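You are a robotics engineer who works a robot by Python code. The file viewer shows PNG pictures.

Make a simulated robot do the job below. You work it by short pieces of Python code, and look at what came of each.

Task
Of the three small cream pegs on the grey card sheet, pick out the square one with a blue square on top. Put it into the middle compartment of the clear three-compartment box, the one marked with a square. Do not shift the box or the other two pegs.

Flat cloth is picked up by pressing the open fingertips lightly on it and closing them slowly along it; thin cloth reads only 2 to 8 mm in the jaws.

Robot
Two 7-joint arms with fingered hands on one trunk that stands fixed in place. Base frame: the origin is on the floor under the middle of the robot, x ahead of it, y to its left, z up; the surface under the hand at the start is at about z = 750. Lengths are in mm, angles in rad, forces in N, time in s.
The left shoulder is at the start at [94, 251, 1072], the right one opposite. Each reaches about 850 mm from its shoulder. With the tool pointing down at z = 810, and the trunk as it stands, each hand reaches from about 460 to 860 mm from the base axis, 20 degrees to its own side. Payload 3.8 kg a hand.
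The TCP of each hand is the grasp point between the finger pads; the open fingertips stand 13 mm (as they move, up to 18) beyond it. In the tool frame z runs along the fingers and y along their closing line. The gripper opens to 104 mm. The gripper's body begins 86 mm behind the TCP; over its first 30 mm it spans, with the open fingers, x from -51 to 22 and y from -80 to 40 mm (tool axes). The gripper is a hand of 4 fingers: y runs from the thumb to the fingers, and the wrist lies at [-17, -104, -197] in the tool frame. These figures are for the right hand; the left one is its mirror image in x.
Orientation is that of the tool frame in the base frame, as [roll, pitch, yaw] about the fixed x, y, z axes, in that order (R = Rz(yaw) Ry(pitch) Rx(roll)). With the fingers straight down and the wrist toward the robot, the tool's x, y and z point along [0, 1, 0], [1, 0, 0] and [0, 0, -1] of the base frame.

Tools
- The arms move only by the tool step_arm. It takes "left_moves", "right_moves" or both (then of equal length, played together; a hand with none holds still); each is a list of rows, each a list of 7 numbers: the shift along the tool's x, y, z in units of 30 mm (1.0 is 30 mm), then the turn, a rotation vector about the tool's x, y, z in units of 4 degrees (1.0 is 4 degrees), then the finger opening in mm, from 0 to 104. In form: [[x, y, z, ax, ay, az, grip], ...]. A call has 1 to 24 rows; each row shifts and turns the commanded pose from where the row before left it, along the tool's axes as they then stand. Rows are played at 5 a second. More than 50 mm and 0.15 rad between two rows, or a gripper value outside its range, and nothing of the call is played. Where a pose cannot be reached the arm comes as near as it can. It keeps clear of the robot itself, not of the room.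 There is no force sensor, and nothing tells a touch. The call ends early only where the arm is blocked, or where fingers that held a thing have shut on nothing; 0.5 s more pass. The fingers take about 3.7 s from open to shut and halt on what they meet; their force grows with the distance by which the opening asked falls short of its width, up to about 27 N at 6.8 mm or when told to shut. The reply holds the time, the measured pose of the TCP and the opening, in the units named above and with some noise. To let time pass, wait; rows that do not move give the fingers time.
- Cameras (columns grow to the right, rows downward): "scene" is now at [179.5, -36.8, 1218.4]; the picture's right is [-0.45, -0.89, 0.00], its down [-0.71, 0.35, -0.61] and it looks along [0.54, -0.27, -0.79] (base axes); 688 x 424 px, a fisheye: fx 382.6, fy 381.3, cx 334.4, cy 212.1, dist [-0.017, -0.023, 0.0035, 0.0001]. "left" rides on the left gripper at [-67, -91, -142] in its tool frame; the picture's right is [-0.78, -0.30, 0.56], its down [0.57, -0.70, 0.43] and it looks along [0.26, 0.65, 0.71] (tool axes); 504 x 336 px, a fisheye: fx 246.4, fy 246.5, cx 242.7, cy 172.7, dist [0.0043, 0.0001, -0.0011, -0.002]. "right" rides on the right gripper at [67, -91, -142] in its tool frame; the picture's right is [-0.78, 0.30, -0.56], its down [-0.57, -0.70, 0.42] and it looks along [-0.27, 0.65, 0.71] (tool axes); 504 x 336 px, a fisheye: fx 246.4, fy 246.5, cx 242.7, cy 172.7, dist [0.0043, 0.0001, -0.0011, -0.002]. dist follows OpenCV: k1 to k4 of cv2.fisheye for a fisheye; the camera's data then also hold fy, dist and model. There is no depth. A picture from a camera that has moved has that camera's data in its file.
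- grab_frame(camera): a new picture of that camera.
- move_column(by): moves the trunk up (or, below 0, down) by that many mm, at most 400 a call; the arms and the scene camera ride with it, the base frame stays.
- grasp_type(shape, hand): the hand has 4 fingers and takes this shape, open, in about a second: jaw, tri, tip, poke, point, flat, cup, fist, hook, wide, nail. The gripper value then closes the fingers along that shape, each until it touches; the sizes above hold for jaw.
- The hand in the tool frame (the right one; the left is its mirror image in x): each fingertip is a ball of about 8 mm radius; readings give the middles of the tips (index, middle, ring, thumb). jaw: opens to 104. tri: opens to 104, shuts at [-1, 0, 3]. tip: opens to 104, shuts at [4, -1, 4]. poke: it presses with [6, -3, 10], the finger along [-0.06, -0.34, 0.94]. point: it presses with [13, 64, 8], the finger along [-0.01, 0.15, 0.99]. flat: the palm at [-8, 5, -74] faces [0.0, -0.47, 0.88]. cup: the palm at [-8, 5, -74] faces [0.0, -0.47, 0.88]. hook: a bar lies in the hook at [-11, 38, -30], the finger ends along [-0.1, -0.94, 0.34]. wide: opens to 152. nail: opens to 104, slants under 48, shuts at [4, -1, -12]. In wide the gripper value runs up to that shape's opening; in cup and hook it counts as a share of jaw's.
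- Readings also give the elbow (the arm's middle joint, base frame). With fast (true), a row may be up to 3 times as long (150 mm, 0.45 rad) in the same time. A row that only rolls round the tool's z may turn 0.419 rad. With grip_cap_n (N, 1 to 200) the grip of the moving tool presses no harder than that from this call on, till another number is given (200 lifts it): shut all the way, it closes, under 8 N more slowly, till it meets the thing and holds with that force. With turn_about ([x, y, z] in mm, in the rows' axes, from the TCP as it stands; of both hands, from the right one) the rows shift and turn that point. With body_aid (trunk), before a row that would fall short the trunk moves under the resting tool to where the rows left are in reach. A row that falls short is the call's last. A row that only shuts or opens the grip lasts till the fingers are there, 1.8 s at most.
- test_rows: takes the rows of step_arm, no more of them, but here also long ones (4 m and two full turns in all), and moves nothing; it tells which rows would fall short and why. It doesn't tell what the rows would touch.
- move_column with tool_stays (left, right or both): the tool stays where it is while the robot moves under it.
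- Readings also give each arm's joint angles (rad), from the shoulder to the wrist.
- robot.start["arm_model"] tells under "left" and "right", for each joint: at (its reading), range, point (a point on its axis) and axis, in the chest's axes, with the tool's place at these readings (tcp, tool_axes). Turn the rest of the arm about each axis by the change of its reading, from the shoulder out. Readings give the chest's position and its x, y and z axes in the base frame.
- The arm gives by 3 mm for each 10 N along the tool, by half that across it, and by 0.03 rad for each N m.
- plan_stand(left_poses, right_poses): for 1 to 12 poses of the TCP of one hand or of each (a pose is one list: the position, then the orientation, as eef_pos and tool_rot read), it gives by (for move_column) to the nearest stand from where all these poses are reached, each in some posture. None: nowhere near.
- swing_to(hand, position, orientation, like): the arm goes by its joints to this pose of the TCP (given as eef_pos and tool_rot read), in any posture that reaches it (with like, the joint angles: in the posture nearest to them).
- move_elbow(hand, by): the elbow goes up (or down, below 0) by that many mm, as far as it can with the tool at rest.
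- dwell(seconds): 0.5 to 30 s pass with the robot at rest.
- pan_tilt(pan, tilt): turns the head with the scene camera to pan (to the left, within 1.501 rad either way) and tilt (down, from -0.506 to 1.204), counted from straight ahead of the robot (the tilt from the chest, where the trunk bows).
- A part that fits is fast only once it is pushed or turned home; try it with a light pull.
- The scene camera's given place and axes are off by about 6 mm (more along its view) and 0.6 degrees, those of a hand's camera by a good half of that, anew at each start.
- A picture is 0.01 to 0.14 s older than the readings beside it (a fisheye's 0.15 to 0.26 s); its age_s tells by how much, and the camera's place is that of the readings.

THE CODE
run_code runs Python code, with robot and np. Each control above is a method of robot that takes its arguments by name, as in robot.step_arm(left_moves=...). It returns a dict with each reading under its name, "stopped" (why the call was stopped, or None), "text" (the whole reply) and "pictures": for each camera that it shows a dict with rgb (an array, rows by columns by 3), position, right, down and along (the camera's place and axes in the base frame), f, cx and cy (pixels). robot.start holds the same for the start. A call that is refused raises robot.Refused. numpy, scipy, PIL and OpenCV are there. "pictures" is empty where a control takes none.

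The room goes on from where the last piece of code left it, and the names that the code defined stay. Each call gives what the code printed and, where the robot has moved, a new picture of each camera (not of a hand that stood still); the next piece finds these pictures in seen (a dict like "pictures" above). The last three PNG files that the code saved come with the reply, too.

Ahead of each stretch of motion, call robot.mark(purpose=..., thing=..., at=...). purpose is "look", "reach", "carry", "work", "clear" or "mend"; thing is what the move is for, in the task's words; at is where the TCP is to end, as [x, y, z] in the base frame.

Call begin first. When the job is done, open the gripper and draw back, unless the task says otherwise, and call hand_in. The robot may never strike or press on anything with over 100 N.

Request:
begin()

```text
The code runs in /workdir/runs/start0.
t: 0.0
left_eef_pos: [495.7, -46.5, 1085.2]
left_tool_rot: [-3.14, -0.006, 1.571]
left_opening: 103.6
left_shape: jaw
left_fingertips: [[-12.4, 58.8, 3.0], [11.1, 60.5, 4.6], [35.1, 60.0, 0.2], [-0.3, -59.7, 0.0]]
left_joint angles: [1.976, 0.049, -1.11, 1.688, 1.138, -2.016, 1.435]
left_elbow: [406.0, 240.7, 1152.0]
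right_eef_pos: [413.4, -425.6, 1117.0]
right_tool_rot: [-3.14, -0.003, 1.571]
right_opening: 103.6
right_shape: jaw
right_fingertips: [[12.2, 59.1, 3.3], [-11.0, 60.0, 4.3], [-35.0, 59.1, -0.2], [0.3, -59.8, 0.5]]
right_joint angles: [0.756, 2.112, -0.047, 2.046, 2.007, -1.213, 0.408]
right_elbow: [32.7, -526.2, 1226.5]
trunk travel left (down, up): [-226.0, 531.0]
chest position: [79.0, -2.1, 1075.2]
chest axes: [[0.9798, 0.0003, -0.1999], [0.0, 1.0, 0.0015], [0.1999, -0.0015, 0.9798]]
head pan, tilt: [-0.463, 0.913]
at 0 s; pictures: scene, right, left
```

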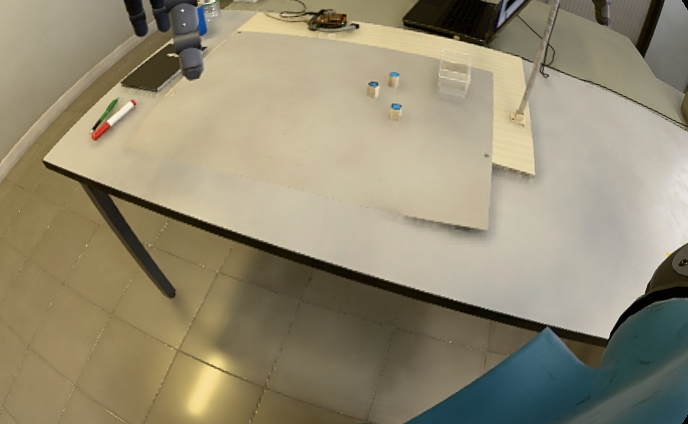

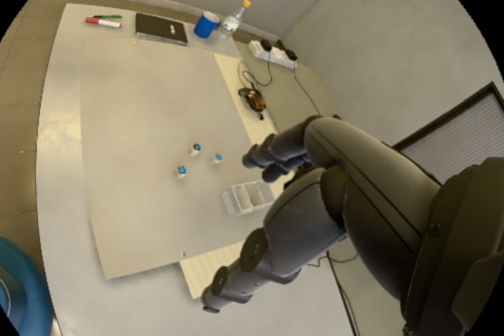

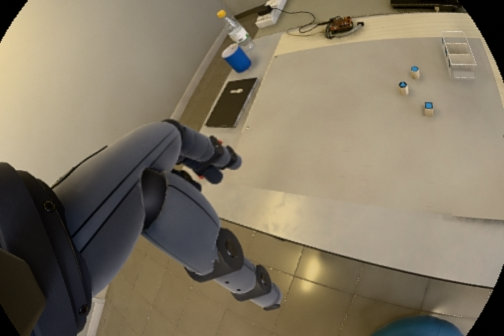

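```python
from PIL import Image
import cv2
S=robot.start
print(S.keys())
for k,v in S['pictures'].items():
    print(k,{a:b for a,b in v.items() if a!='rgb'})
def crop(p,box,sc,name):
    im=Image.fromarray(p['rgb'].astype('uint8')).crop(box)
    im=im.resize((im.width*sc,im.height*sc),Image.BICUBIC); im.save(name)
P=S['pictures']
crop(P['scene'],(355,35,485,135),8,'a.png')
crop(P['right'],(165,130,285,230),8,'b.png')
crop(P['left'],(385,20,495,125),8,'c.png')
print(S['arm_model'])
```

```text
dict_keys(['stopped', 'text', 't', 'left_eef_pos', 'left_tool_rot', 'left_opening', 'left_shape', 'left_fingertips', 'left_joint angles', 'left_elbow', 'right_eef_pos', 'right_tool_rot', 'right_opening', 'right_shape', 'right_fingertips', 'right_joint angles', 'right_elbow', 'trunk travel left (down, up)', 'chest position', 'chest axes', 'head pan, tilt', 'pictures', 'arm_model'])
scene {'position': array([ 179.5,  -36.8, 1218.4]), 'right': array([-4.463e-01, -8.949e-01,  2.000e-04]), 'down': array([-0.7104,  0.3541, -0.6083]), 'along': array([ 0.5443, -0.2716, -0.7937]), 'f': 382.6, 'cx': 334.4, 'cy': 212.1, 'fy': 381.3, 'dist': array([-0.017 , -0.023 ,  0.0035,  0.0001]), 'model': 'fisheye', 'age_s': 0.257}
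right {'position': array([ 320.8, -359.3, 1259.4]), 'right': array([ 0.2957, -0.7766,  0.5564]), 'down': array([-0.7018, -0.5717, -0.425 ]), 'along': array([ 0.6481, -0.2648, -0.714 ]), 'f': 246.4, 'cx': 242.7, 'cy': 172.7, 'fy': 246.5, 'dist': array([ 0.0043,  0.0001, -0.0011, -0.002 ]), 'model': 'fisheye', 'age_s': 0.263}
left {'position': array([ 405.8, -112.5, 1225.5]), 'right': array([-0.298 , -0.7746, -0.5578]), 'down': array([-0.7004,  0.5745, -0.4237]), 'along': array([ 0.6487,  0.2644, -0.7137]), 'f': 246.4, 'cx': 242.7, 'cy': 172.7, 'fy': 246.5, 'dist': array([ 0.0043,  0.0001, -0.0011, -0.002 ]), 'model': 'fisheye', 'age_s': 0.245}
{'left': {'at': [1.97606, 0.04922, -1.10985, 1.68826, 1.13848, -2.01586, 1.43518], 'range': [[-1.15192, 2.96706], [-0.40143, 2.56563], [-2.56563, 2.56563], [0.03491, 2.51327], [-2.86234, 2.86234], [-2.00713, 2.00713], [-3.00197, 3.00197]], 'point': [[16.2, 183.2, 0.1], [16.2, 252.3, 0.0], [104.9, 257.0, 38.4], [307.7, 241.8, 140.6], [311.0, 155.0, 189.7], [261.8, -25.8, 266.1], [303.1, -25.9, 229.8]], 'axis': [[-0.0003, -1.0, 0.0015], [-0.3975, 0.0015, 0.9176], [-0.9165, -0.0495, -0.397], [0.3759, -0.4456, -0.8125], [0.2431, 0.8935, -0.3775], [-0.6544, -0.1362, -0.7438], [-0.7509, 0.0016, 0.6604]], 'slides': [False, False, False, False, False, False, False], 'tcp': [403.8, -43.0, 94.8], 'tool_axes': [[0.0004, 1.0, -0.0019], [0.9793, -0.0001, 0.2023], [0.2023, -0.0019, -0.9793]]}, 'right': {'at': [0.75538, 2.11185, -0.04712, 2.04622, 2.00695, -1.21248, 0.40753], 'range': [[-1.15192, 2.96706], [-0.40143, 2.56563], [-2.56563, 2.56563], [0.03491, 2.51327], [-2.86234, 2.86234], [-2.00713, 2.00713], [-3.00197, 3.00197]], 'point': [[16.1, -180.0, 0.6], [16.1, -249.0, 0.7], [-18.2, -331.9, 37.0], [-76.0, -525.9, 141.1], [4.1, -513.4, 199.2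], [172.3, -438.3, 282.9], [213.6, -438.4, 246.6]], 'axis': [[-0.0003, -1.0, 0.0015], [-0.7256, -0.0008, -0.6881], [-0.3546, -0.8565, 0.375], [-0.5548, 0.5156, 0.653], [0.8315, 0.3712, 0.4134], [0.2609, -0.9178, 0.2993], [0.751, -0.0019, -0.6604]], 'slides': [False, False, False, False, False, False, False], 'tcp': [314.4, -421.9, 111.5], 'tool_axes': [[0.001, 1.0, -0.0018], [0.9793, -0.0006, 0.2023], [0.2023, -0.0019, -0.9793]]}}
at 0 s; pictures: a.png, b.png, c.png
```

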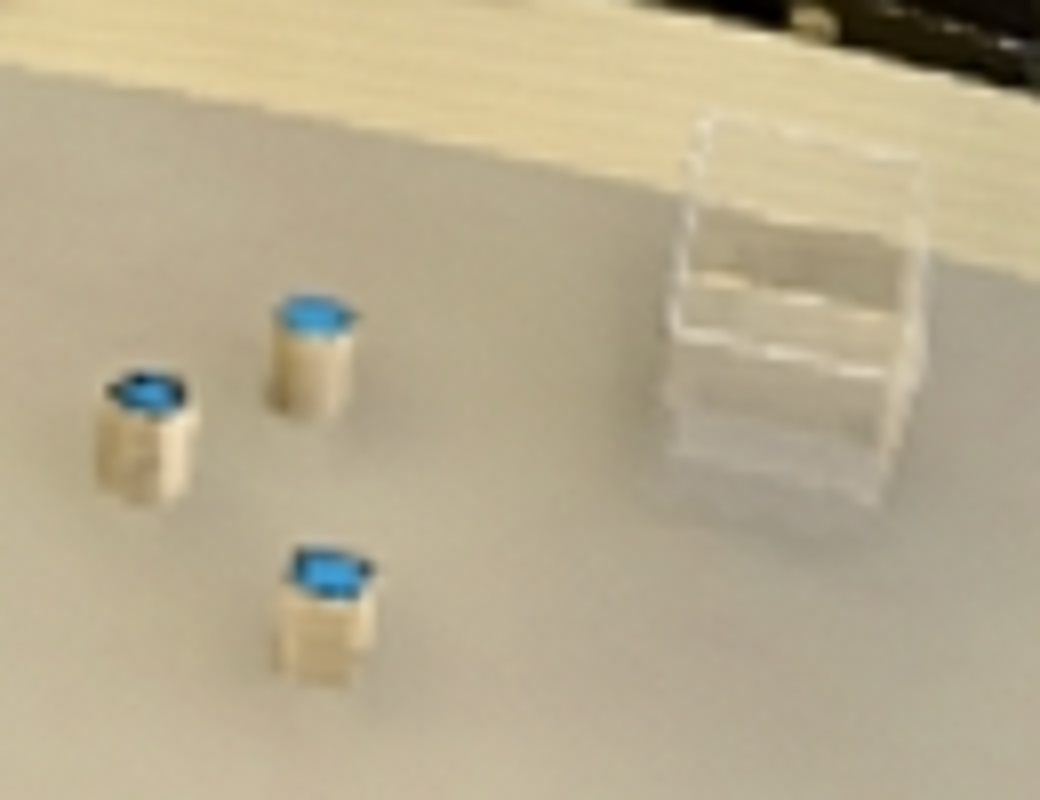

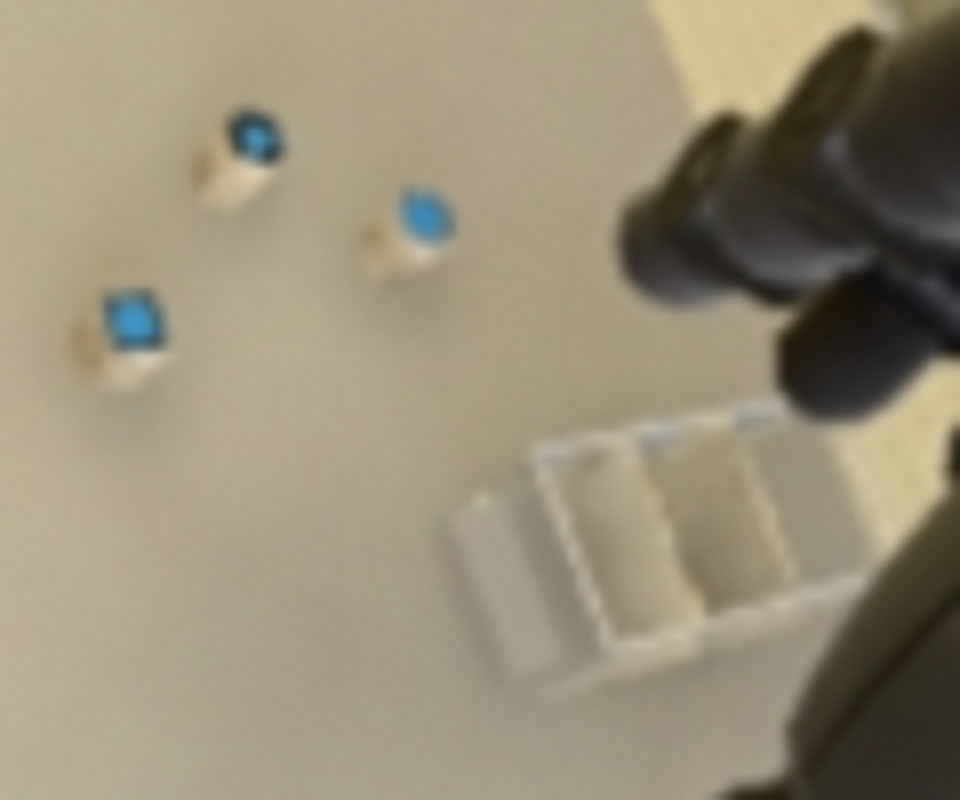

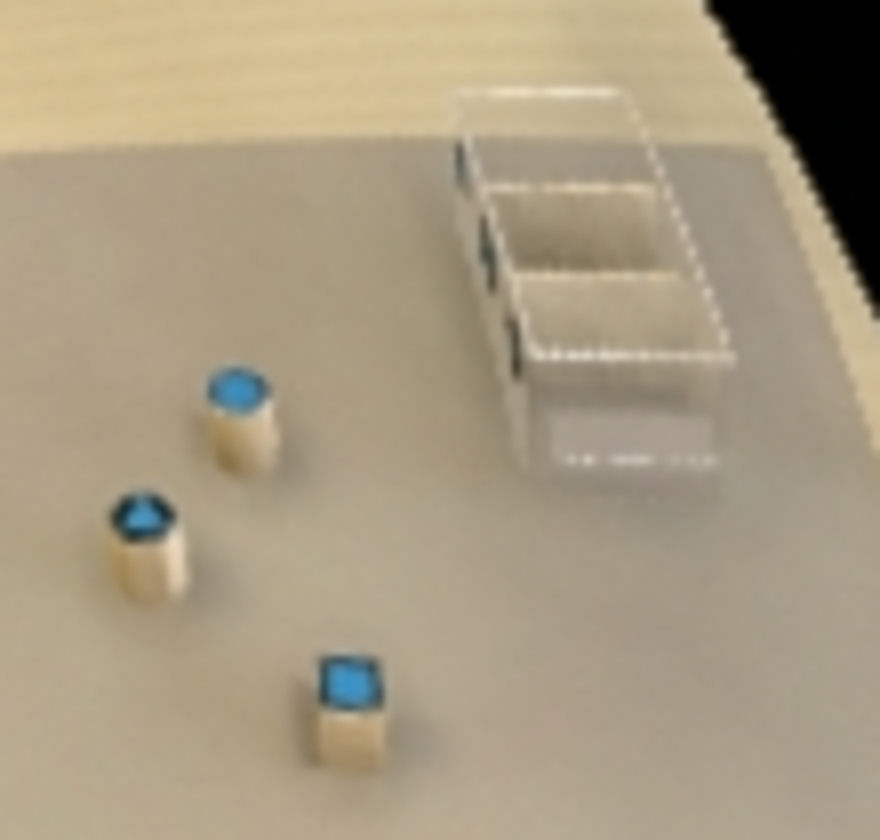

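```python
from scipy.spatial.transform import Rotation as Rot
from scipy.optimize import least_squares
def ray(p,uv):
    K=np.array([[p['f'],0,p['cx']],[0,p['fy'],p['cy']],[0,0,1.]])
    n=cv2.fisheye.undistortPoints(np.array([[uv]],float),K,np.array(p['dist'],float))[0,0]
    d=n[0]*np.array(p['right'])+n[1]*np.array(p['down'])+np.array(p['along'])
    return np.array(p['position'],float),d/np.linalg.norm(d)
def proj(p,X):
    X=np.atleast_2d(X)-p['position']
    c=X@np.array([p['right'],p['down'],p['along']]).T
    r=np.hypot(c[:,0],c[:,1]); th=np.arctan2(r,c[:,2]); k=p['dist']
    td=th*(1+k[0]*th**2+k[1]*th**4+k[2]*th**6+k[3]*th**8)
    return np.stack([p['cx']+p['f']*td*c[:,0]/r,p['cy']+p['fy']*td*c[:,1]/r],1)
def tri(obs):
    A=np.zeros((3,3));b=np.zeros(3);rs=[]
    for p,uv in obs:
        o,d=ray(p,uv);M=np.eye(3)-np.outer(d,d);A+=M;b+=M@o;rs.append((o,M))
    X=np.linalg.solve(A,b)
    return X.round(1),[round(float(np.linalg.norm(M@(X-o))),1) for o,M in rs]
def onz(p,uv,z):
    o,d=ray(p,uv);return (o+d*(z-o[2])/d[2]).round(1)
def cv(box,sc,x,y): return (box[0]+(x+.5)/sc-.5,box[1]+(y+.5)/sc-.5)
a=lambda x,y:(P['scene'],cv((355,35),8,x,y))
b=lambda x,y:(P['right'],cv((165,130),8,x,y))
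c=lambda x,y:(P['left'],cv((385,20),8,x,y))
print('sq',tri([a(331,572),b(134,320),c(351,683)]))
print('tri',tri([a(148,392),b(256,137),c(143,516)]))
print('circ',tri([a(315,316),b(426,216),c(238,388)]))
print('box near left top',tri([a(677,330),b(537,453),c(532,354)]))
print('box near right top',tri([a(900,374),b(615,650),c(735,358)]))
print('box far left top',tri([a(706,118),c(455,94)]))
print('box far right top',tri([a(923,160),c(625,92)]))
print('div1 left',tri([a(688,275),b(632,437),c(508,274)]))
print('div1 right',tri([a(912,318),b(703,628),c(690,277)]))
print('div2 left',tri([b(732,418),c(482,188)]))
print('div2 right',tri([b(800,597),c(665,190)]))
print('box near left bottom',tri([a(668,450),b(445,520),c(525,465)]))
print('box near right bottom',tri([a(880,500),b(520,690),c(720,463)]))
print('sq bottom',tri([a(282,675),c(322,768)]),tri([a(350,686),c(384,769),b(112,392)]))
for z in (775,780,785):
    print(z,[onz(*c(*q),z) for q in [(319,657),(381,656),(385,709),(320,710)]])
    print(z,[onz(*b(*q),z) for q in [(103,294),(153,287),(168,343),(117,352)]])
    print(z,[onz(*a(*q),z) for q in [(297,544),(375,556),(360,600),(286,585)]])
```

```text
sq (array([ 644.4, -391.5,  790. ]), [6.1, 2.0, 6.8])
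tri (array([ 728.1, -392.2,  790.3]), [5.9, 2.6, 6.6])
circ (array([ 743.7, -452.6,  789.9]), [6.0, 2.3, 6.5])
box near left top (array([ 671.2, -511.7,  814.5]), [7.3, 1.9, 7.6])
box near right top (array([ 626.8, -555.1,  818.1]), [5.6, 3.3, 5.8])
box far left top (array([ 761.4, -595.8,  817.8]), [6.3, 6.3])
box far right top (array([ 720.6, -644.1,  817.7]), [7.3, 7.3])
div1 left (array([ 701.1, -540.4,  809.2]), [7.1, 0.8, 7.1])
div1 right (array([ 657.8, -584.9,  810.5]), [7.6, 3.4, 7.8])
div2 left (array([ 744.4, -577.3,  794. ]), [0.7, 0.7])
div2 right (array([ 696.1, -621.3,  797.4]), [0.1, 0.1])
box near left bottom (array([ 661.3, -504.8,  781.4]), [11.0, 6.8, 12.2])
box near right bottom (array([ 620. , -547. ,  785.1]), [7.1, 4.3, 7.6])
sq bottom (array([ 642.6, -377.7,  766.8]), [6.7, 6.7]) (array([ 639. , -398.9,  756.2]), [5.8, 7.5, 1.9])
775 [array([ 666.2, -393.4,  775. ]), array([ 654. , -407.2,  775. ]), array([ 640.9, -394.1,  775. ]), array([ 653.4, -379.9,  775. ])]
775 [array([ 653.6, -381.4,  775. ]), array([ 666.2, -392.9,  775. ]), array([ 652.8, -405.6,  775. ]), array([ 639.7, -394.2,  775. ])]
775 [array([ 677. , -410.9,  775. ]), array([ 664.9, -426.1,  775. ]), array([ 651.1, -412.4,  775. ]), array([ 663.6, -399. ,  775. ])]
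780 [array([ 663.3, -390.3,  780. ]), array([ 651.2, -403.9,  780. ]), array([ 638.3, -391. ,  780. ]), array([ 650.7, -376.9,  780. ])]
780 [array([ 650.2, -381.2,  780. ]), array([ 662.7, -392.5,  780. ]), array([ 649.4, -405.2,  780. ]), array([ 636.4, -393.9,  780. ])]
780 [array([ 671.4, -406.7,  780. ]), array([ 659.5, -421.7,  780. ]), array([ 645.8, -408.1,  780. ]), array([ 658.1, -394.9,  780. ])]
785 [array([ 660.4, -387.1,  785. ]), array([ 648.5, -400.6,  785. ]), array([ 635.7, -387.9,  785. ]), array([ 647.9, -373.9,  785. ])]
785 [array([ 646.8, -381. ,  785. ]), array([ 659.1, -392.2,  785. ]), array([ 645.9, -404.7,  785. ]), array([ 633.2, -393.5,  785. ])]
785 [array([ 665.8, -402.5,  785. ]), array([ 654. , -417.3,  785. ]), array([ 640.4, -403.9,  785. ]), array([ 652.7, -390.8,  785. ])]
at 0 s; pictures: none, as the robot has not moved
```

```python
def avg(cam,n=8):
    fr=[robot.grab_frame(camera=cam)['pictures'][cam] for i in range(n)]
    p=dict(fr[-1]);p['rgb']=np.mean([f['rgb'].astype(float) for f in fr],0)
    for k in ('position','right','down','along'): p[k]=np.mean([f[k] for f in fr],0)
    return p
A0={k:avg(k,6) for k in ('scene','left','right')}
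for k,n in zip(('scene','right','left'),'abc'):
    p=A0[k];crop(p,(0,0,p['rgb'].shape[1],p['rgb'].shape[0]),3,n+'.png')
    print(k,p['position'],p['along'])
for yaw in (46,136,-44):
    for pos in ([653,-393,770],[700,-585,780],[700,-585,840]):
        try:
            r=robot.plan_stand(right_poses=[pos+[np.pi,0,np.radians(yaw)]])
            print(yaw,pos,r['text'])
        except Exception as e: print(yaw,pos,e)
```

```text
scene [ 179.5  -36.8 1218.4] [ 0.5443 -0.2716 -0.7937]
right [ 320.8 -359.3 1259.4] [ 0.6481 -0.2648 -0.714 ]
left [ 405.8 -112.5 1225.5] [ 0.6487  0.2644 -0.7137]
46 [653, -393, 770] by: 0.0
46 [700, -585, 780] by: -200.0
46 [700, -585, 840] by: -200.0
136 [653, -393, 770] by: -200.0
136 [700, -585, 780] by: None
136 [700, -585, 840] by: None
-44 [653, -393, 770] by: -200.0
-44 [700, -585, 780] by: None
-44 [700, -585, 840] by: None
at 0 s; pictures: scene, b.png, c.png
```

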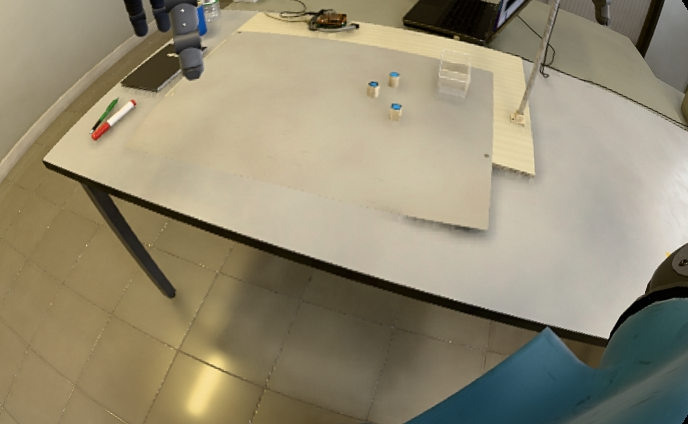

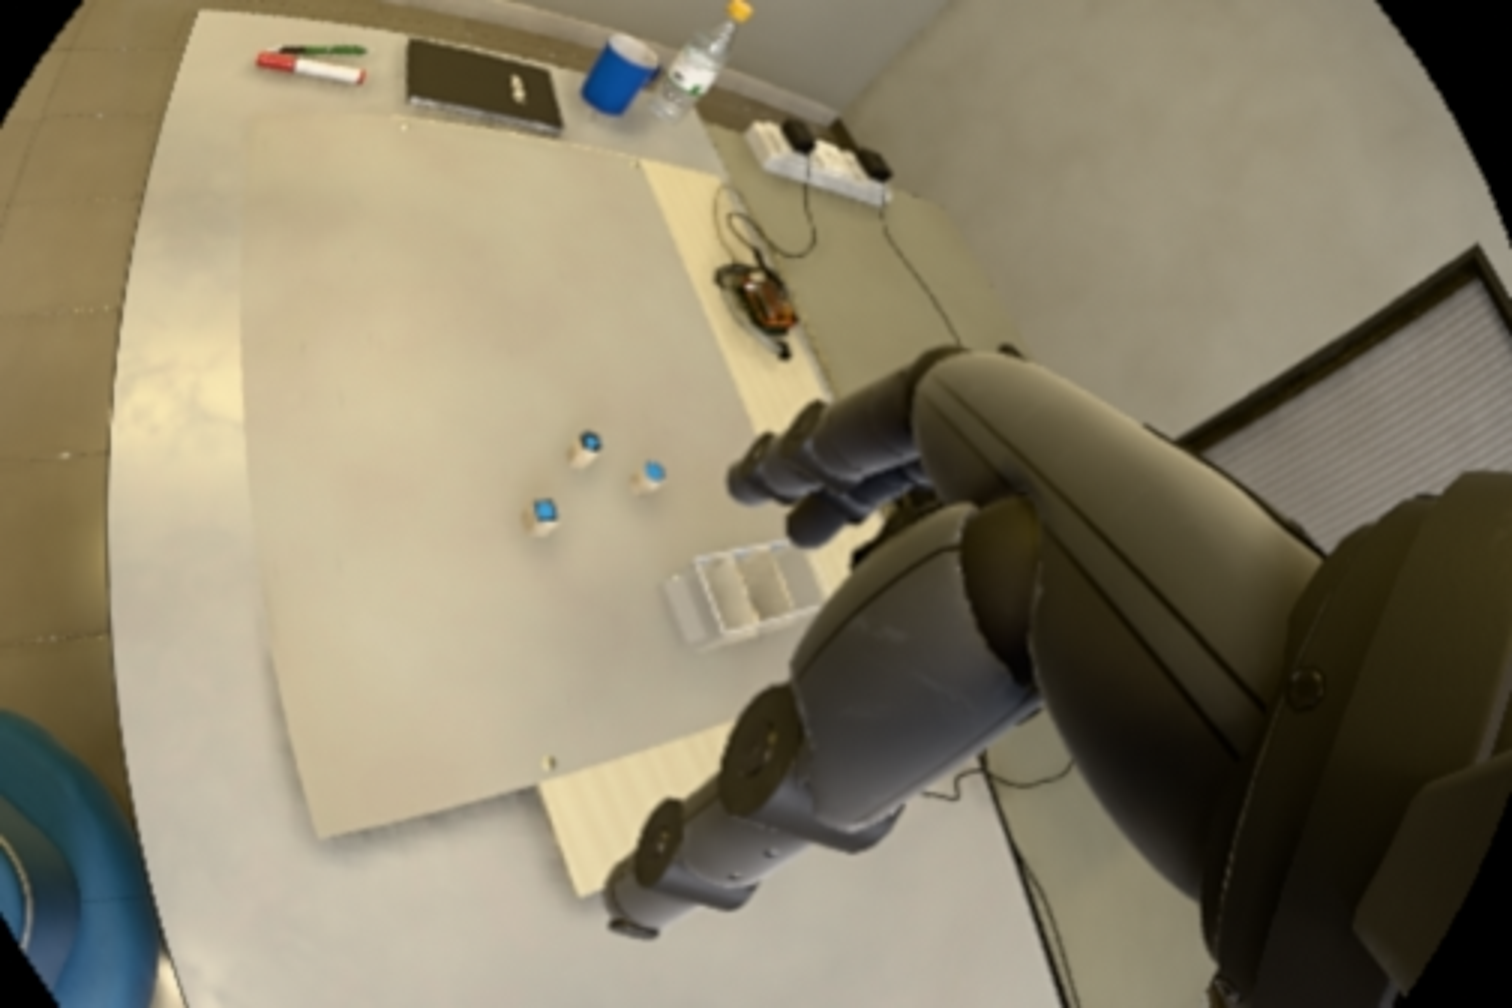

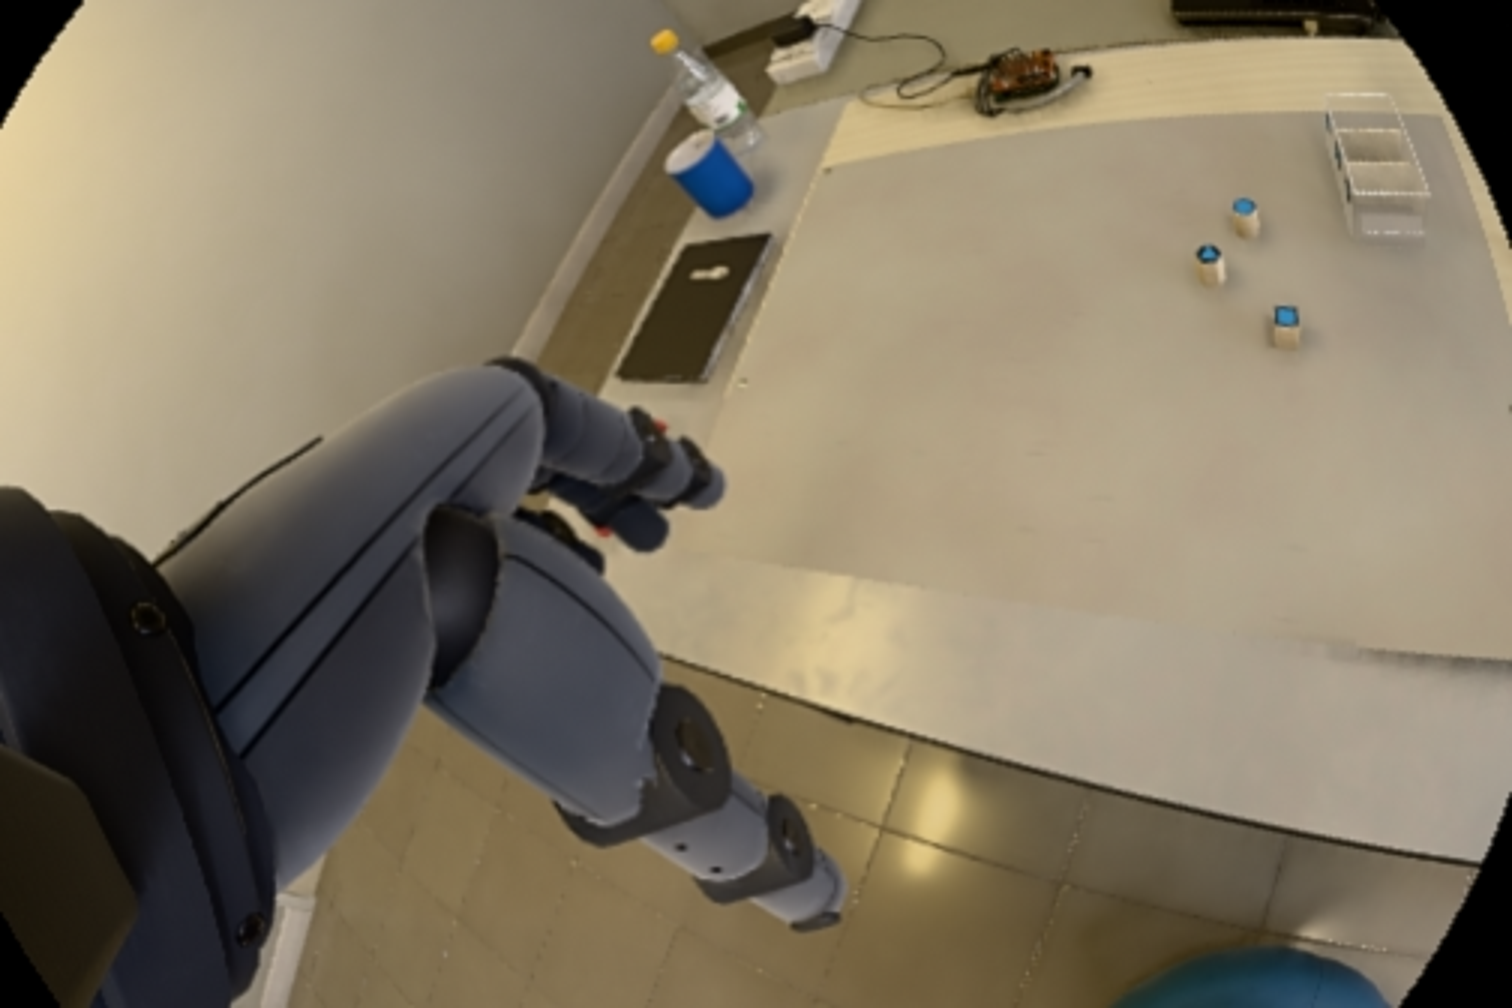

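```python
crop(A0['scene'],(400,0,688,200),5,'a.png')
crop(A0['right'],(205,165,295,230),14,'b.png')
crop(A0['left'],(425,20,495,90),14,'c.png')
print(onz(A0['scene'],(518,119),755))
o,d=ray(A0['scene'],(556,0))
for z in (800,850,900,950,1000): print(onz(A0['scene'],(556,0),z))
print(proj(A0['scene'],[413.4-60,-425.6,1117]))
```

```text
[ 547.9 -663.7  755. ]
[ 1068.8 -1537.5   800. ]
[  962.5 -1358.1   850. ]
[  856.2 -1178.8   900. ]
[ 750.  -999.5  950. ]
[ 643.7 -820.1 1000. ]
[[596.96241571  18.94306354]]
at 0 s; pictures: a.png, b.png, c.png
```

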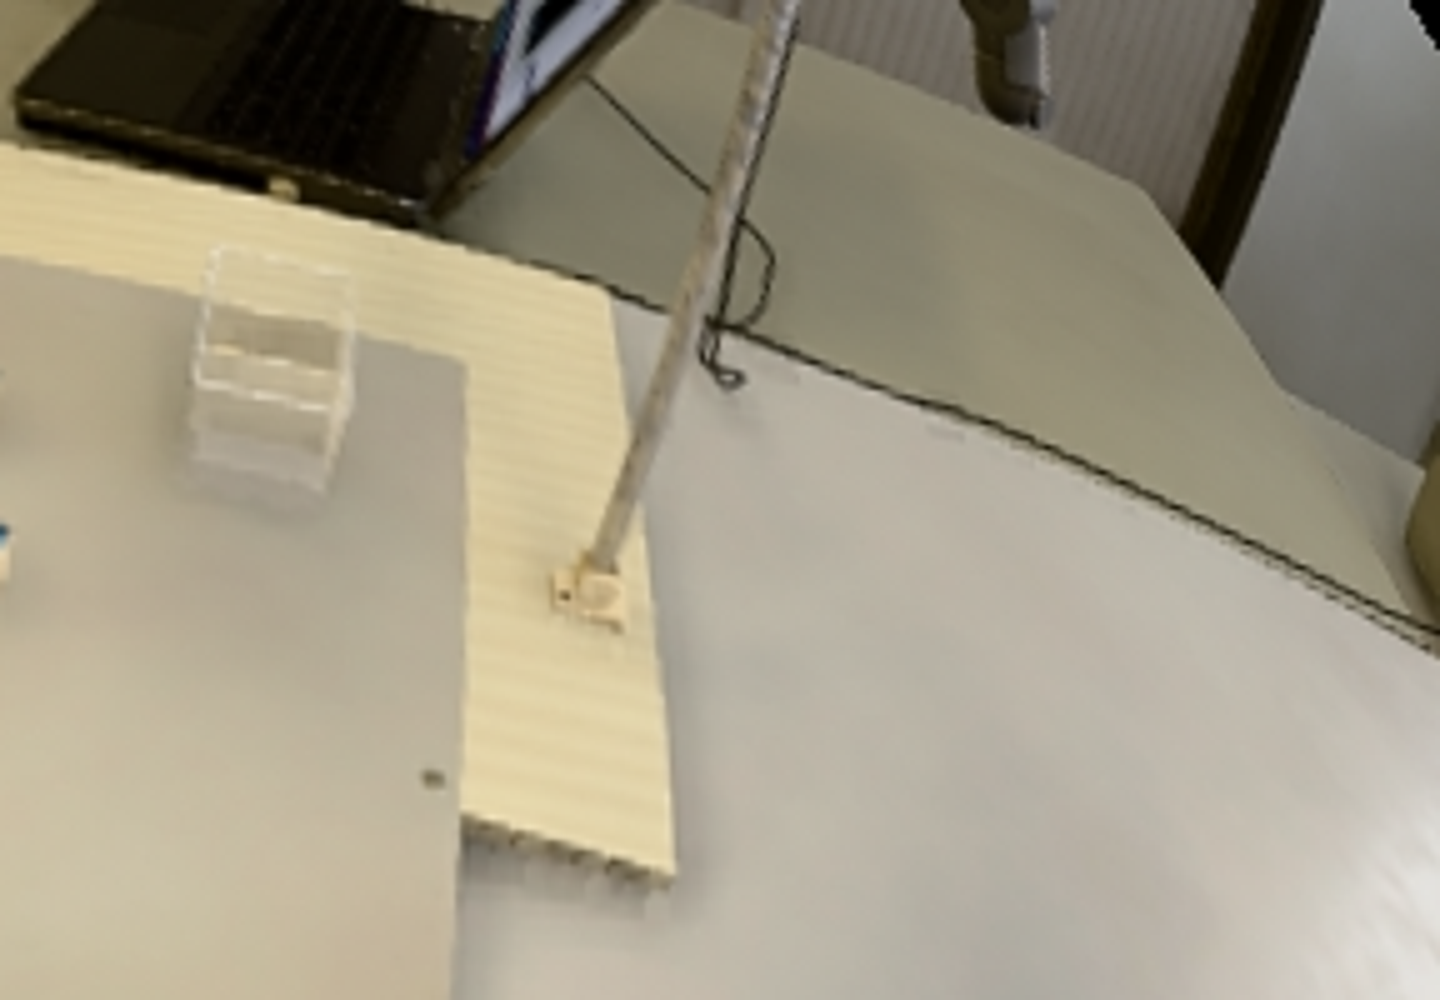

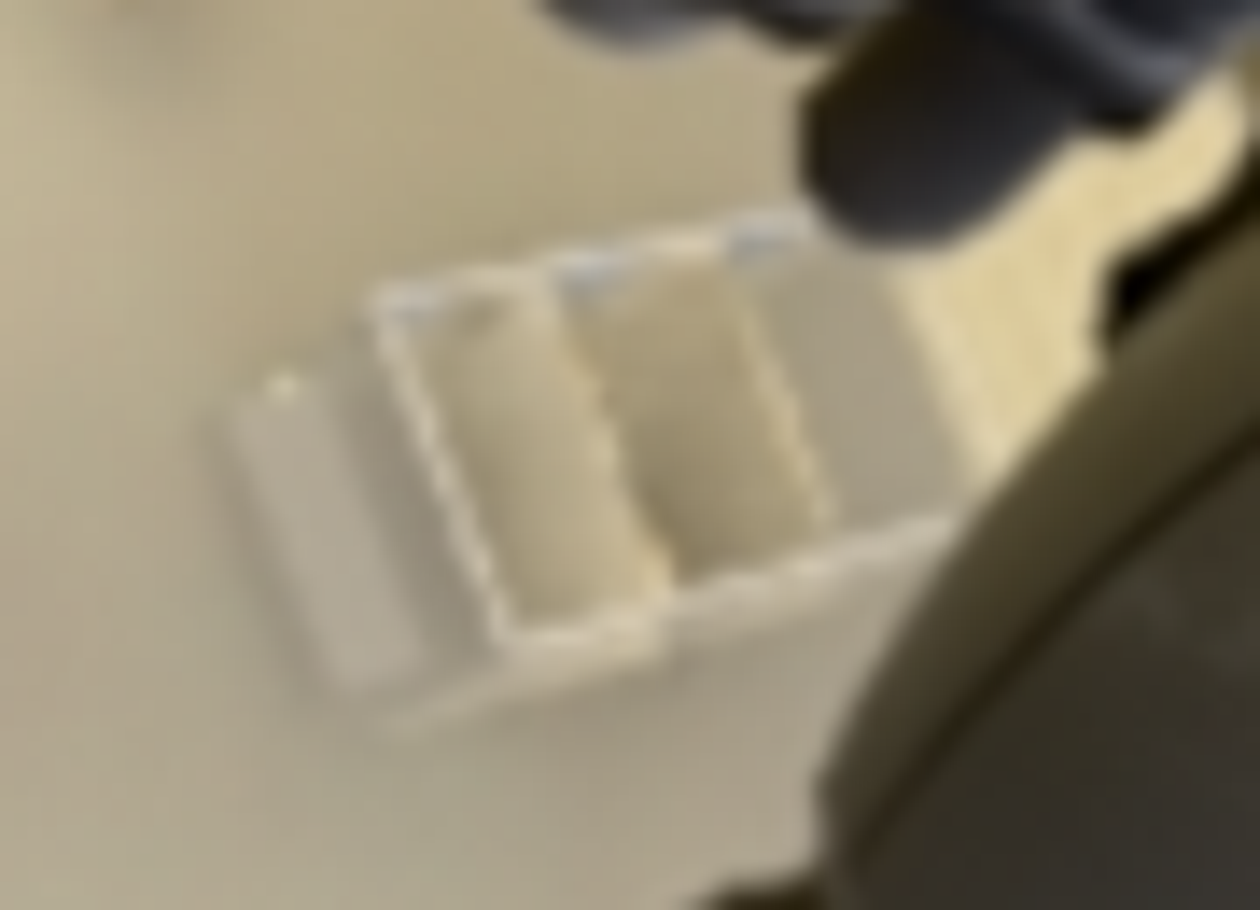

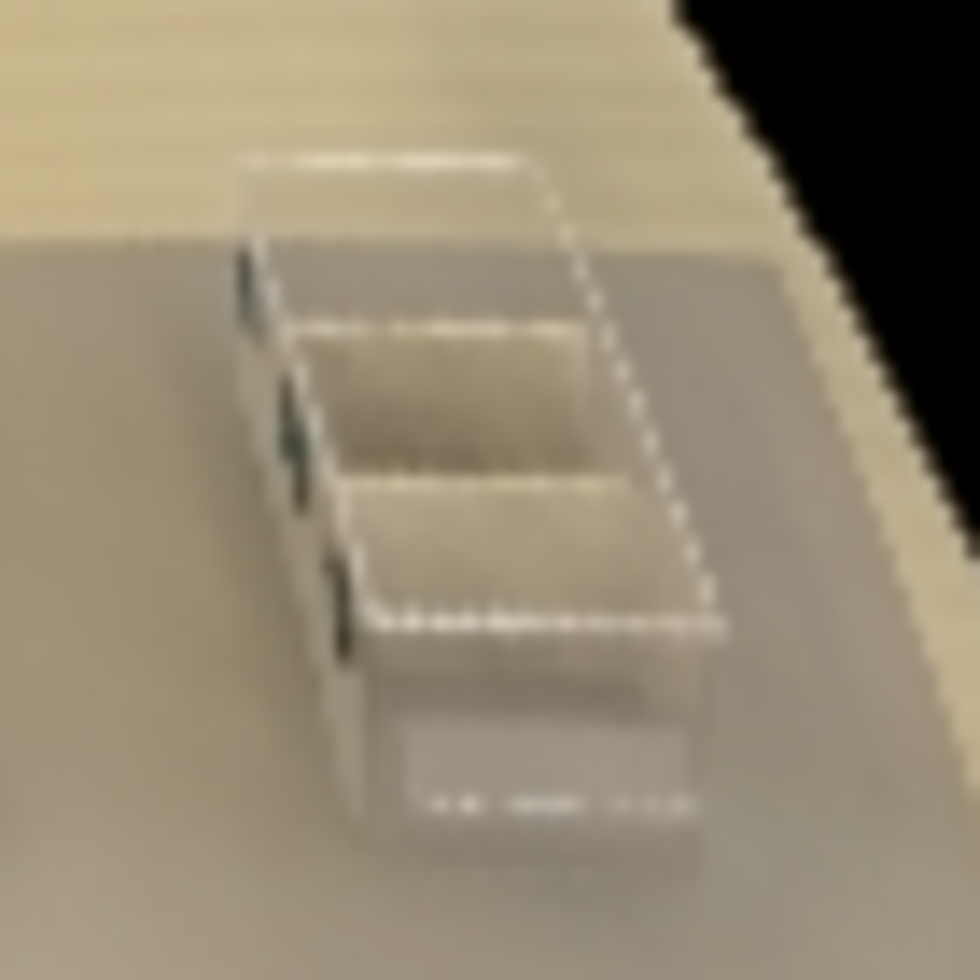

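```python
for z in (750,850,950,1050,1150,1250):
    print(z,proj(A0['right'],[540,-652,z]).round(),proj(A0['left'],[540,-652,z]).round(), proj(A0['right'],[650,-520,z]).round(),proj(A0['left'],[650,-520,z]).round(),proj(A0['scene'],[650,-520,z]).round())
def pert(p,x):
    q=dict(p);R=Rot.from_rotvec(x[3:]).as_matrix()
    q['position']=p['position']+x[:3]
    for k in ('right','down','along'): q[k]=R@p[k]
    return q
a5=lambda x,y:('scene',cv((400,0),5,x,y)); b14=lambda x,y:('right',cv((205,165),14,x,y)); c14=lambda x,y:('left',cv((425,20),14,x,y))
a8=lambda x,y:('scene',cv((355,35),8,x,y)); b8=lambda x,y:('right',cv((165,130),8,x,y)); c8=lambda x,y:('left',cv((385,20),8,x,y))
b3=lambda x,y:('right',cv((0,0),3,x,y)); c3=lambda x,y:('left',cv((0,0),3,x,y))
pts={'sq':[a8(331,572),b8(134,320),c8(351,683)],'tri':[a8(148,392),b8(256,137),c8(143,516)],'circ':[a8(315,316),b8(426,216),c8(238,388)],
'nl':[a8(677,330),b14(375,305),c14(375,620)],'nr':[a8(900,374),b14(510,645),c14(722,627)],'fl':[a8(706,118),c14(232,162)],'fr':[a8(923,160),c14(533,160)],
'd1l':[a8(688,275),b14(545,290),c14(338,482)],'d1r':[b14(675,592),c14(640,484)],'d2l':[b14(722,258),c14(285,327)],'d2r':[b14(835,540),c14(590,328)],
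'pin1':[('scene',(240,32.5)),b3(637,163),c3(828,171)],'pin2':[b3(403,127),c3(743,383)],'pin3':[a5(433,778),b3(549,764)],
'cap':[b3(740,10),c3(664,41)],'corner':[('scene',(488.5,229.5)),b3(320,838)],'corner2':[a5(676,877),b3(581,898)],'corner3':[a5(466,360),c14(780,265)]}
names=list(pts);cams=['scene','right','left']
X0=np.concatenate([np.zeros(18)]+[tri([(A0[c_],uv) for c_,uv in pts[n]])[0] for n in names])
def res(x):
    C={c_:pert(A0[c_],x[6*i:6*i+6]) for i,c_ in enumerate(cams)};r=[]
    X={n:x[18+3*j:21+3*j] for j,n in enumerate(names)}
    for n in names:
        for c_,uv in pts[n]: r+=list((proj(C[c_],X[n])[0]-uv)/0.5)
    for i,s in enumerate((1,.6,.6)): r+=list(x[6*i:6*i+3]/(4*s))+list(x[6*i+3:6*i+6]/(.007*s))
    r+=[(X['nl'][2]-X[k][2]) for k in('nr','fl','fr')]+[(X['d1l'][2]-X[k][2]) for k in('d1r','d2l','d2r')]+[(X['pin1'][2]-X[k][2])/2 for k in('pin2','pin3','corner','corner3')]
    return np.array(r)
sol=least_squares(res,X0,loss='soft_l1');x=sol.x
print(sol.cost,x[:18].reshape(3,6).round(4))
for j,n in enumerate(names): print(n,x[18+3*j:21+3*j].round(1))
```

```text
750 [[246. 265.]] [[517.  86.]] [[219. 203.]] [[461.  85.]] [[440. 107.]]
850 [[272. 259.]] [[524.  55.]] [[240. 188.]] [[463.  53.]] [[449.  68.]]
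950 [[306. 249.]] [[528.  19.]] [[268. 169.]] [[462.  13.]] [[458.  23.]]
1050 [[350. 235.]] [[525. -23.]] [[305. 143.]] [[456. -35.]] [[466. -26.]]
1150 [[404. 215.]] [[510. -64.]] [[351. 110.]] [[441. -87.]] [[474. -77.]]
1250 [[465. 186.]] [[477. -94.]] [[404.  72.]] [[ 412. -134.]] [[ 479. -128.]]
11.861166197619335 [[-3.2210e-01  4.1598e+00 -3.3942e+00  8.1000e-03 -3.8000e-03 -9.0000e-04]
 [ 8.6620e-01  3.9500e-01  1.1357e+00  1.6000e-03 -6.0000e-04  2.1000e-03]
 [-7.3100e-01 -1.7763e+00 -9.5100e-02 -4.3000e-03  3.0000e-04 -1.4000e-03]]
sq [ 646.2 -390.7  787.2]
tri [ 730.  -391.2  788. ]
circ [ 745.6 -451.9  787.5]
nl [ 671.2 -510.1  813.3]
nr [ 629.5 -555.5  813.6]
fl [ 764.8 -598.   813.2]
fr [ 722.8 -646.3  813.3]
d1l [ 701.4 -540.6  806.5]
d1r [ 662.4 -584.9  806.4]
d2l [ 733.9 -571.1  806.3]
d2r [ 692.5 -613.4  806.8]
pin1 [1178.6 -232.4  762.6]
pin2 [956.7 -14.7 762.6]
pin3 [ 483.9 -488.6  761.2]
cap [1391.4 -190.2  951.4]
corner [ 354.7 -375.8  764.3]
corner2 [ 407.6 -553.9  753.3]
corner3 [ 704.1 -723.6  762.5]
at 0 s; pictures: none, as the robot has not moved
```

```python
def Rd(yaw,lx=0,ly=0): return Rot.from_euler('xyz',[np.pi,0,np.radians(yaw)])*Rot.from_rotvec(np.radians([lx,ly,0]))
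def rows_for(p0,R0,poses):
    rows=[];p=np.array(p0,float);R=R0
    for q,Q,g in poses:
        d=R.inv().apply(np.array(q,float)-p)/30; w=np.degrees((R.inv()*Q).as_rotvec())/4
        rows.append([*map(float,d),*map(float,w),float(g)]);p=np.array(q,float);R=Q
    return rows
p0=np.array(S['right_eef_pos']);R0=Rot.from_euler('xyz',S['right_tool_rot'])
for yaw in (46,20,0,-15,-30,70,90):
    rows=rows_for(p0,R0,[([646,-391,860],Rd(46),50),([646,-391,783],Rd(46),50),([646,-391,870],Rd(46),18),([697,-577,870],Rd(yaw),18),([697,-577,812],Rd(yaw),18)])
    print(yaw,robot.test_rows(right_moves=rows)['text'])
    print('  ',robot.plan_stand(right_poses=[[697,-577,812,np.pi,0,np.radians(yaw)]])['text'])
```

```text
46 every row is in reach
right fingertips at the last pose, as now bent (base frame): [[745.0, -609.0, 812.0], [730.0, -626.0, 811.0], [713.0, -643.0, 815.0], [651.0, -535.0, 814.0]]
   by: -200.0
20 every row is in reach
right fingertips at the last pose, as now bent (base frame): [[726.0, -628.0, 812.0], [705.0, -637.0, 811.0], [682.0, -644.0, 815.0], [674.0, -520.0, 814.0]]
   by: -200.0
0 right hand would fall short: row 4, 5 (row 4: joint 1, 2 at its end (1 is at the shoulder); short by 16.0 mm and 0.07 rad; the last pose is in reach with the trunk moved by -150.0 mm; with body_aid the robot looks for a place from which the rows are in reach)
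right fingertips at the last pose, as now bent (base frame): [[706.0, -636.0, 812.0], [683.0, -637.0, 811.0], [659.0, -636.0, 815.0], [694.0, -517.0, 814.0]]
   by: -200.0
-15 right hand would fall short: row 4, 5 (row 4: joint 1, 2 at its end (1 is at the shoulder); short by 42.0 mm and 0.244 rad; the last pose is in reach with the trunk moved by -100.0 mm; with body_aid the robot looks for a place from which the rows are in reach)
right fingertips at the last pose, as now bent (base frame): [[691.0, -637.0, 812.0], [668.0, -632.0, 811.0], [645.0, -625.0, 815.0], [710.0, -519.0, 814.0]]
   by: -200.0
-30 right hand would fall short: row 4, 5 (row 4: joint 1, 2 at its end (1 is at the shoulder); short by 62.0 mm and 0.436 rad; the last pose is in reach with the trunk moved by -150.0 mm; with body_aid the robot looks for a place from which the rows are in reach)
right fingertips at the last pose, as now bent (base frame): [[675.0, -634.0, 812.0], [655.0, -623.0, 811.0], [635.0, -610.0, 815.0], [724.0, -525.0, 814.0]]
   by: None
70 every row is in reach
right fingertips at the last pose, as now bent (base frame): [[754.0, -586.0, 812.0], [747.0, -608.0, 811.0], [738.0, -630.0, 815.0], [638.0, -556.0, 814.0]]
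   by: -200.0
90 every row is in reach
right fingertips at the last pose, as now bent (base frame): [[753.0, -565.0, 812.0], [754.0, -588.0, 811.0], [753.0, -612.0, 815.0], [634.0, -577.0, 814.0]]
   by: -200.0
at 0 s; pictures: scene
```

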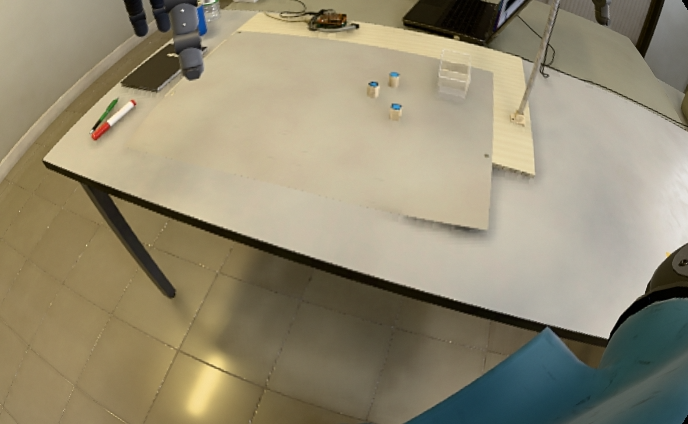

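```python
robot.mark(purpose="look",thing="clear three-compartment box and the pole beside it",at=[float(v) for v in S['right_eef_pos']])
r=robot.pan_tilt(pan=-0.72,tilt=0.45)
print(r['text'])
A1=avg('scene',4)
crop(A1,(0,0,688,424),2,'a.png')
```

```text
t: 1.3
left_eef_pos: [495.4, -46.7, 1085.2]
left_tool_rot: [-3.14, -0.006, 1.571]
left_opening: 103.6
left_shape: jaw
left_fingertips: [[-12.4, 58.8, 3.0], [11.1, 60.5, 4.6], [35.1, 60.0, 0.2], [-0.3, -59.7, 0.0]]
left_joint angles: [1.976, 0.049, -1.11, 1.688, 1.14, -2.018, 1.435]
left_elbow: [410.3, 240.2, 1153.7]
right_eef_pos: [413.0, -425.8, 1117.4]
right_tool_rot: [-3.14, -0.003, 1.571]
right_opening: 103.6
right_shape: jaw
right_fingertips: [[12.2, 59.1, 3.3], [-11.0, 60.0, 4.3], [-35.0, 59.1, -0.2], [0.3, -59.8, 0.5]]
right_joint angles: [0.756, 2.112, -0.047, 2.044, 2.009, -1.215, 0.407]
right_elbow: [32.7, -526.2, 1226.5]
trunk travel left (down, up): [-226.0, 531.0]
chest position: [79.0, -2.1, 1075.2]
chest axes: [[0.9798, 0.0003, -0.1999], [0.0, 1.0, 0.0015], [0.1999, -0.0015, 0.9798]]
head pan, tilt: [-0.721, 0.45]
at 1 s; pictures: scene, a.png
```

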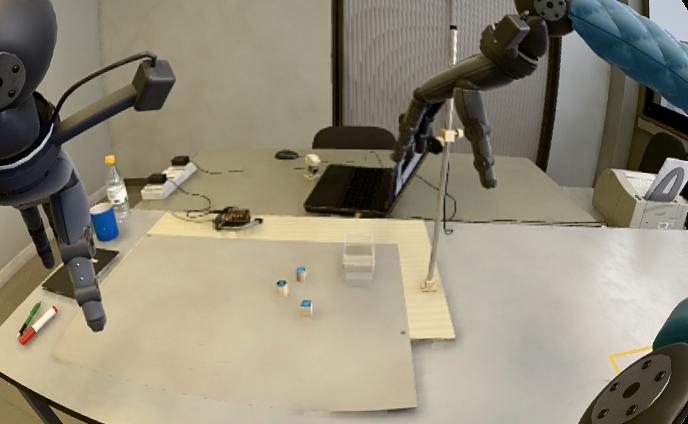

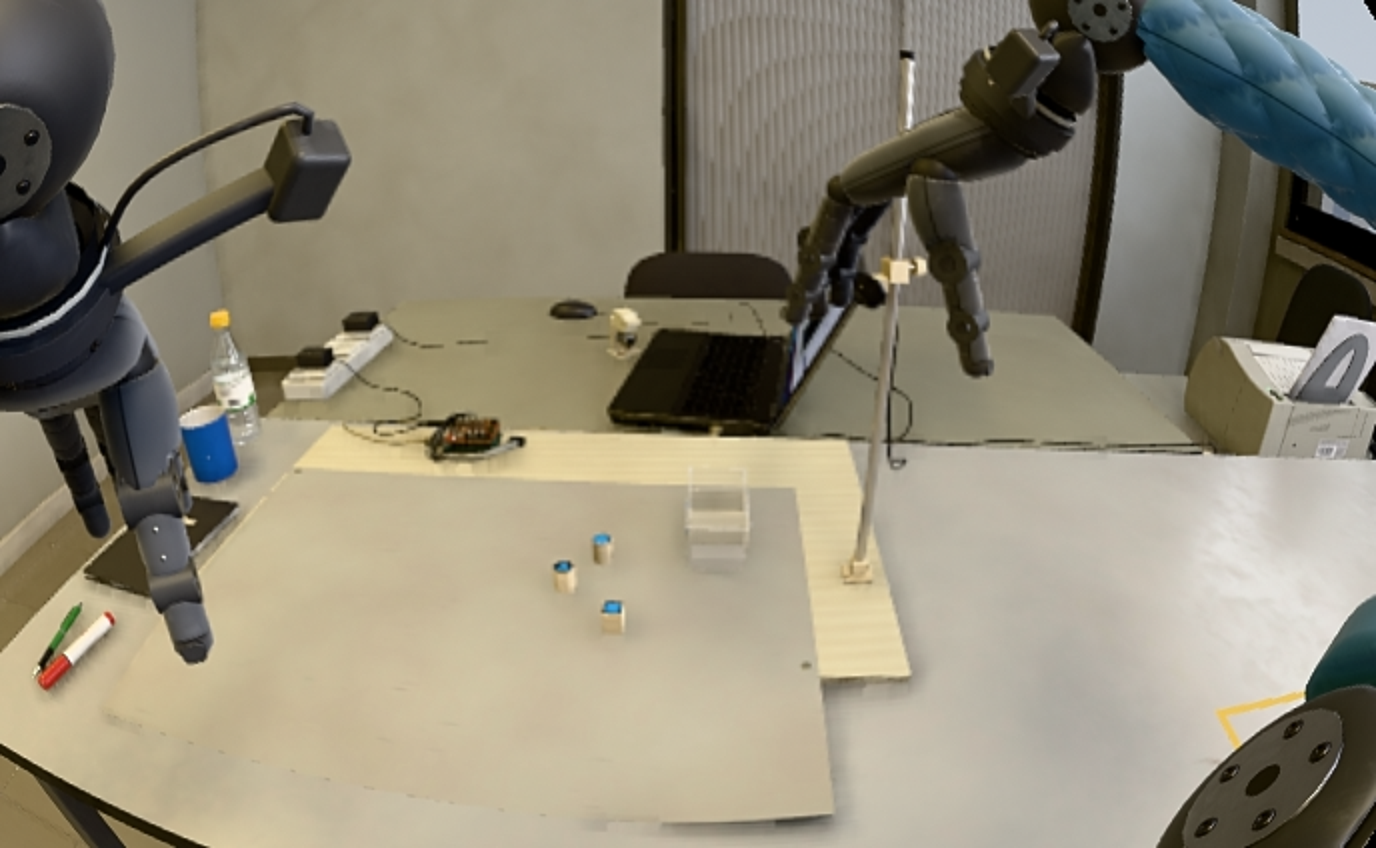

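```python
from scipy.spatial.transform import Slerp
def show(r):
    for k in ('t','stopped','right_eef_pos','right_tool_rot','right_opening','right_fingertips','right_joint angles','right_elbow','chest position'): print(k,r.get(k))
    print([l for l in r['text'].split('\n') if not l.startswith(('left_','right_','t:','chest','trunk tr','head'))])
robot.mark(purpose="reach",thing="square peg with a blue square on top",at=[648,-393,785])
r=robot.grasp_type(shape='tip',hand='right');show(r)
A2=avg('scene',4);crop(A2,(370,0,570,210),5,'a.png')
p0=np.array(r['right_eef_pos']);R0=Rot.from_euler('xyz',r['right_tool_rot'])
pg=np.array([648,-393,850.]);Rg=Rd(46)
n=14;sl=Slerp([0,1],Rot.concatenate([R0,Rg]));poses=[]
for i in range(1,n+1):
    u=i/n;s=u*u*(3-2*u)
    poses.append((p0+(pg-p0)*s,sl(s),104+(44-104)*u))
rows=rows_for(p0,R0,poses)
t=robot.test_rows(right_moves=rows)['text'];print(t)
if t.startswith('every'):
    r=robot.step_arm(right_moves=rows);show(r)
```

```text
t 2.2
stopped None
right_eef_pos [413.0, -425.8, 1117.5]
right_tool_rot [-3.14, -0.003, 1.571]
right_opening 98.5
right_fingertips [[12.1, 56.7, 2.9], [-11.0, -2.9, -43.9], [-30.7, -7.0, -47.8], [0.3, -59.8, 0.5]]
right_joint angles [0.756, 2.112, -0.047, 2.046, 2.009, -1.215, 0.407]
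right_elbow [32.7, -526.2, 1226.5]
chest position [79.0, -2.1, 1075.2]
[]
every row is in reach
right fingertips at the last pose, as now bent (base frame): [[696.0, -424.0, 849.0], [636.0, -398.0, 896.0], [620.0, -409.0, 900.0], [603.0, -351.0, 851.0]]
t 6.3
stopped None
right_eef_pos [646.1, -393.9, 852.5]
right_tool_rot [3.14, 0.001, 0.799]
right_opening 42.5
right_fingertips [[9.3, 28.6, 3.9], [-10.7, -3.3, -46.7], [-30.3, -7.4, -53.6], [0.1, -31.1, 3.0]]
right_joint angles [-0.801, 2.409, 0.627, 1.628, 1.258, -1.037, 1.74]
right_elbow [315.4, -451.4, 1186.9]
chest position [78.3, -0.7, 1075.9]
["right joints allow a turn about the tool's z of: [0.873, -0.873]"]
at 6 s; pictures: scene, right, a.png
```

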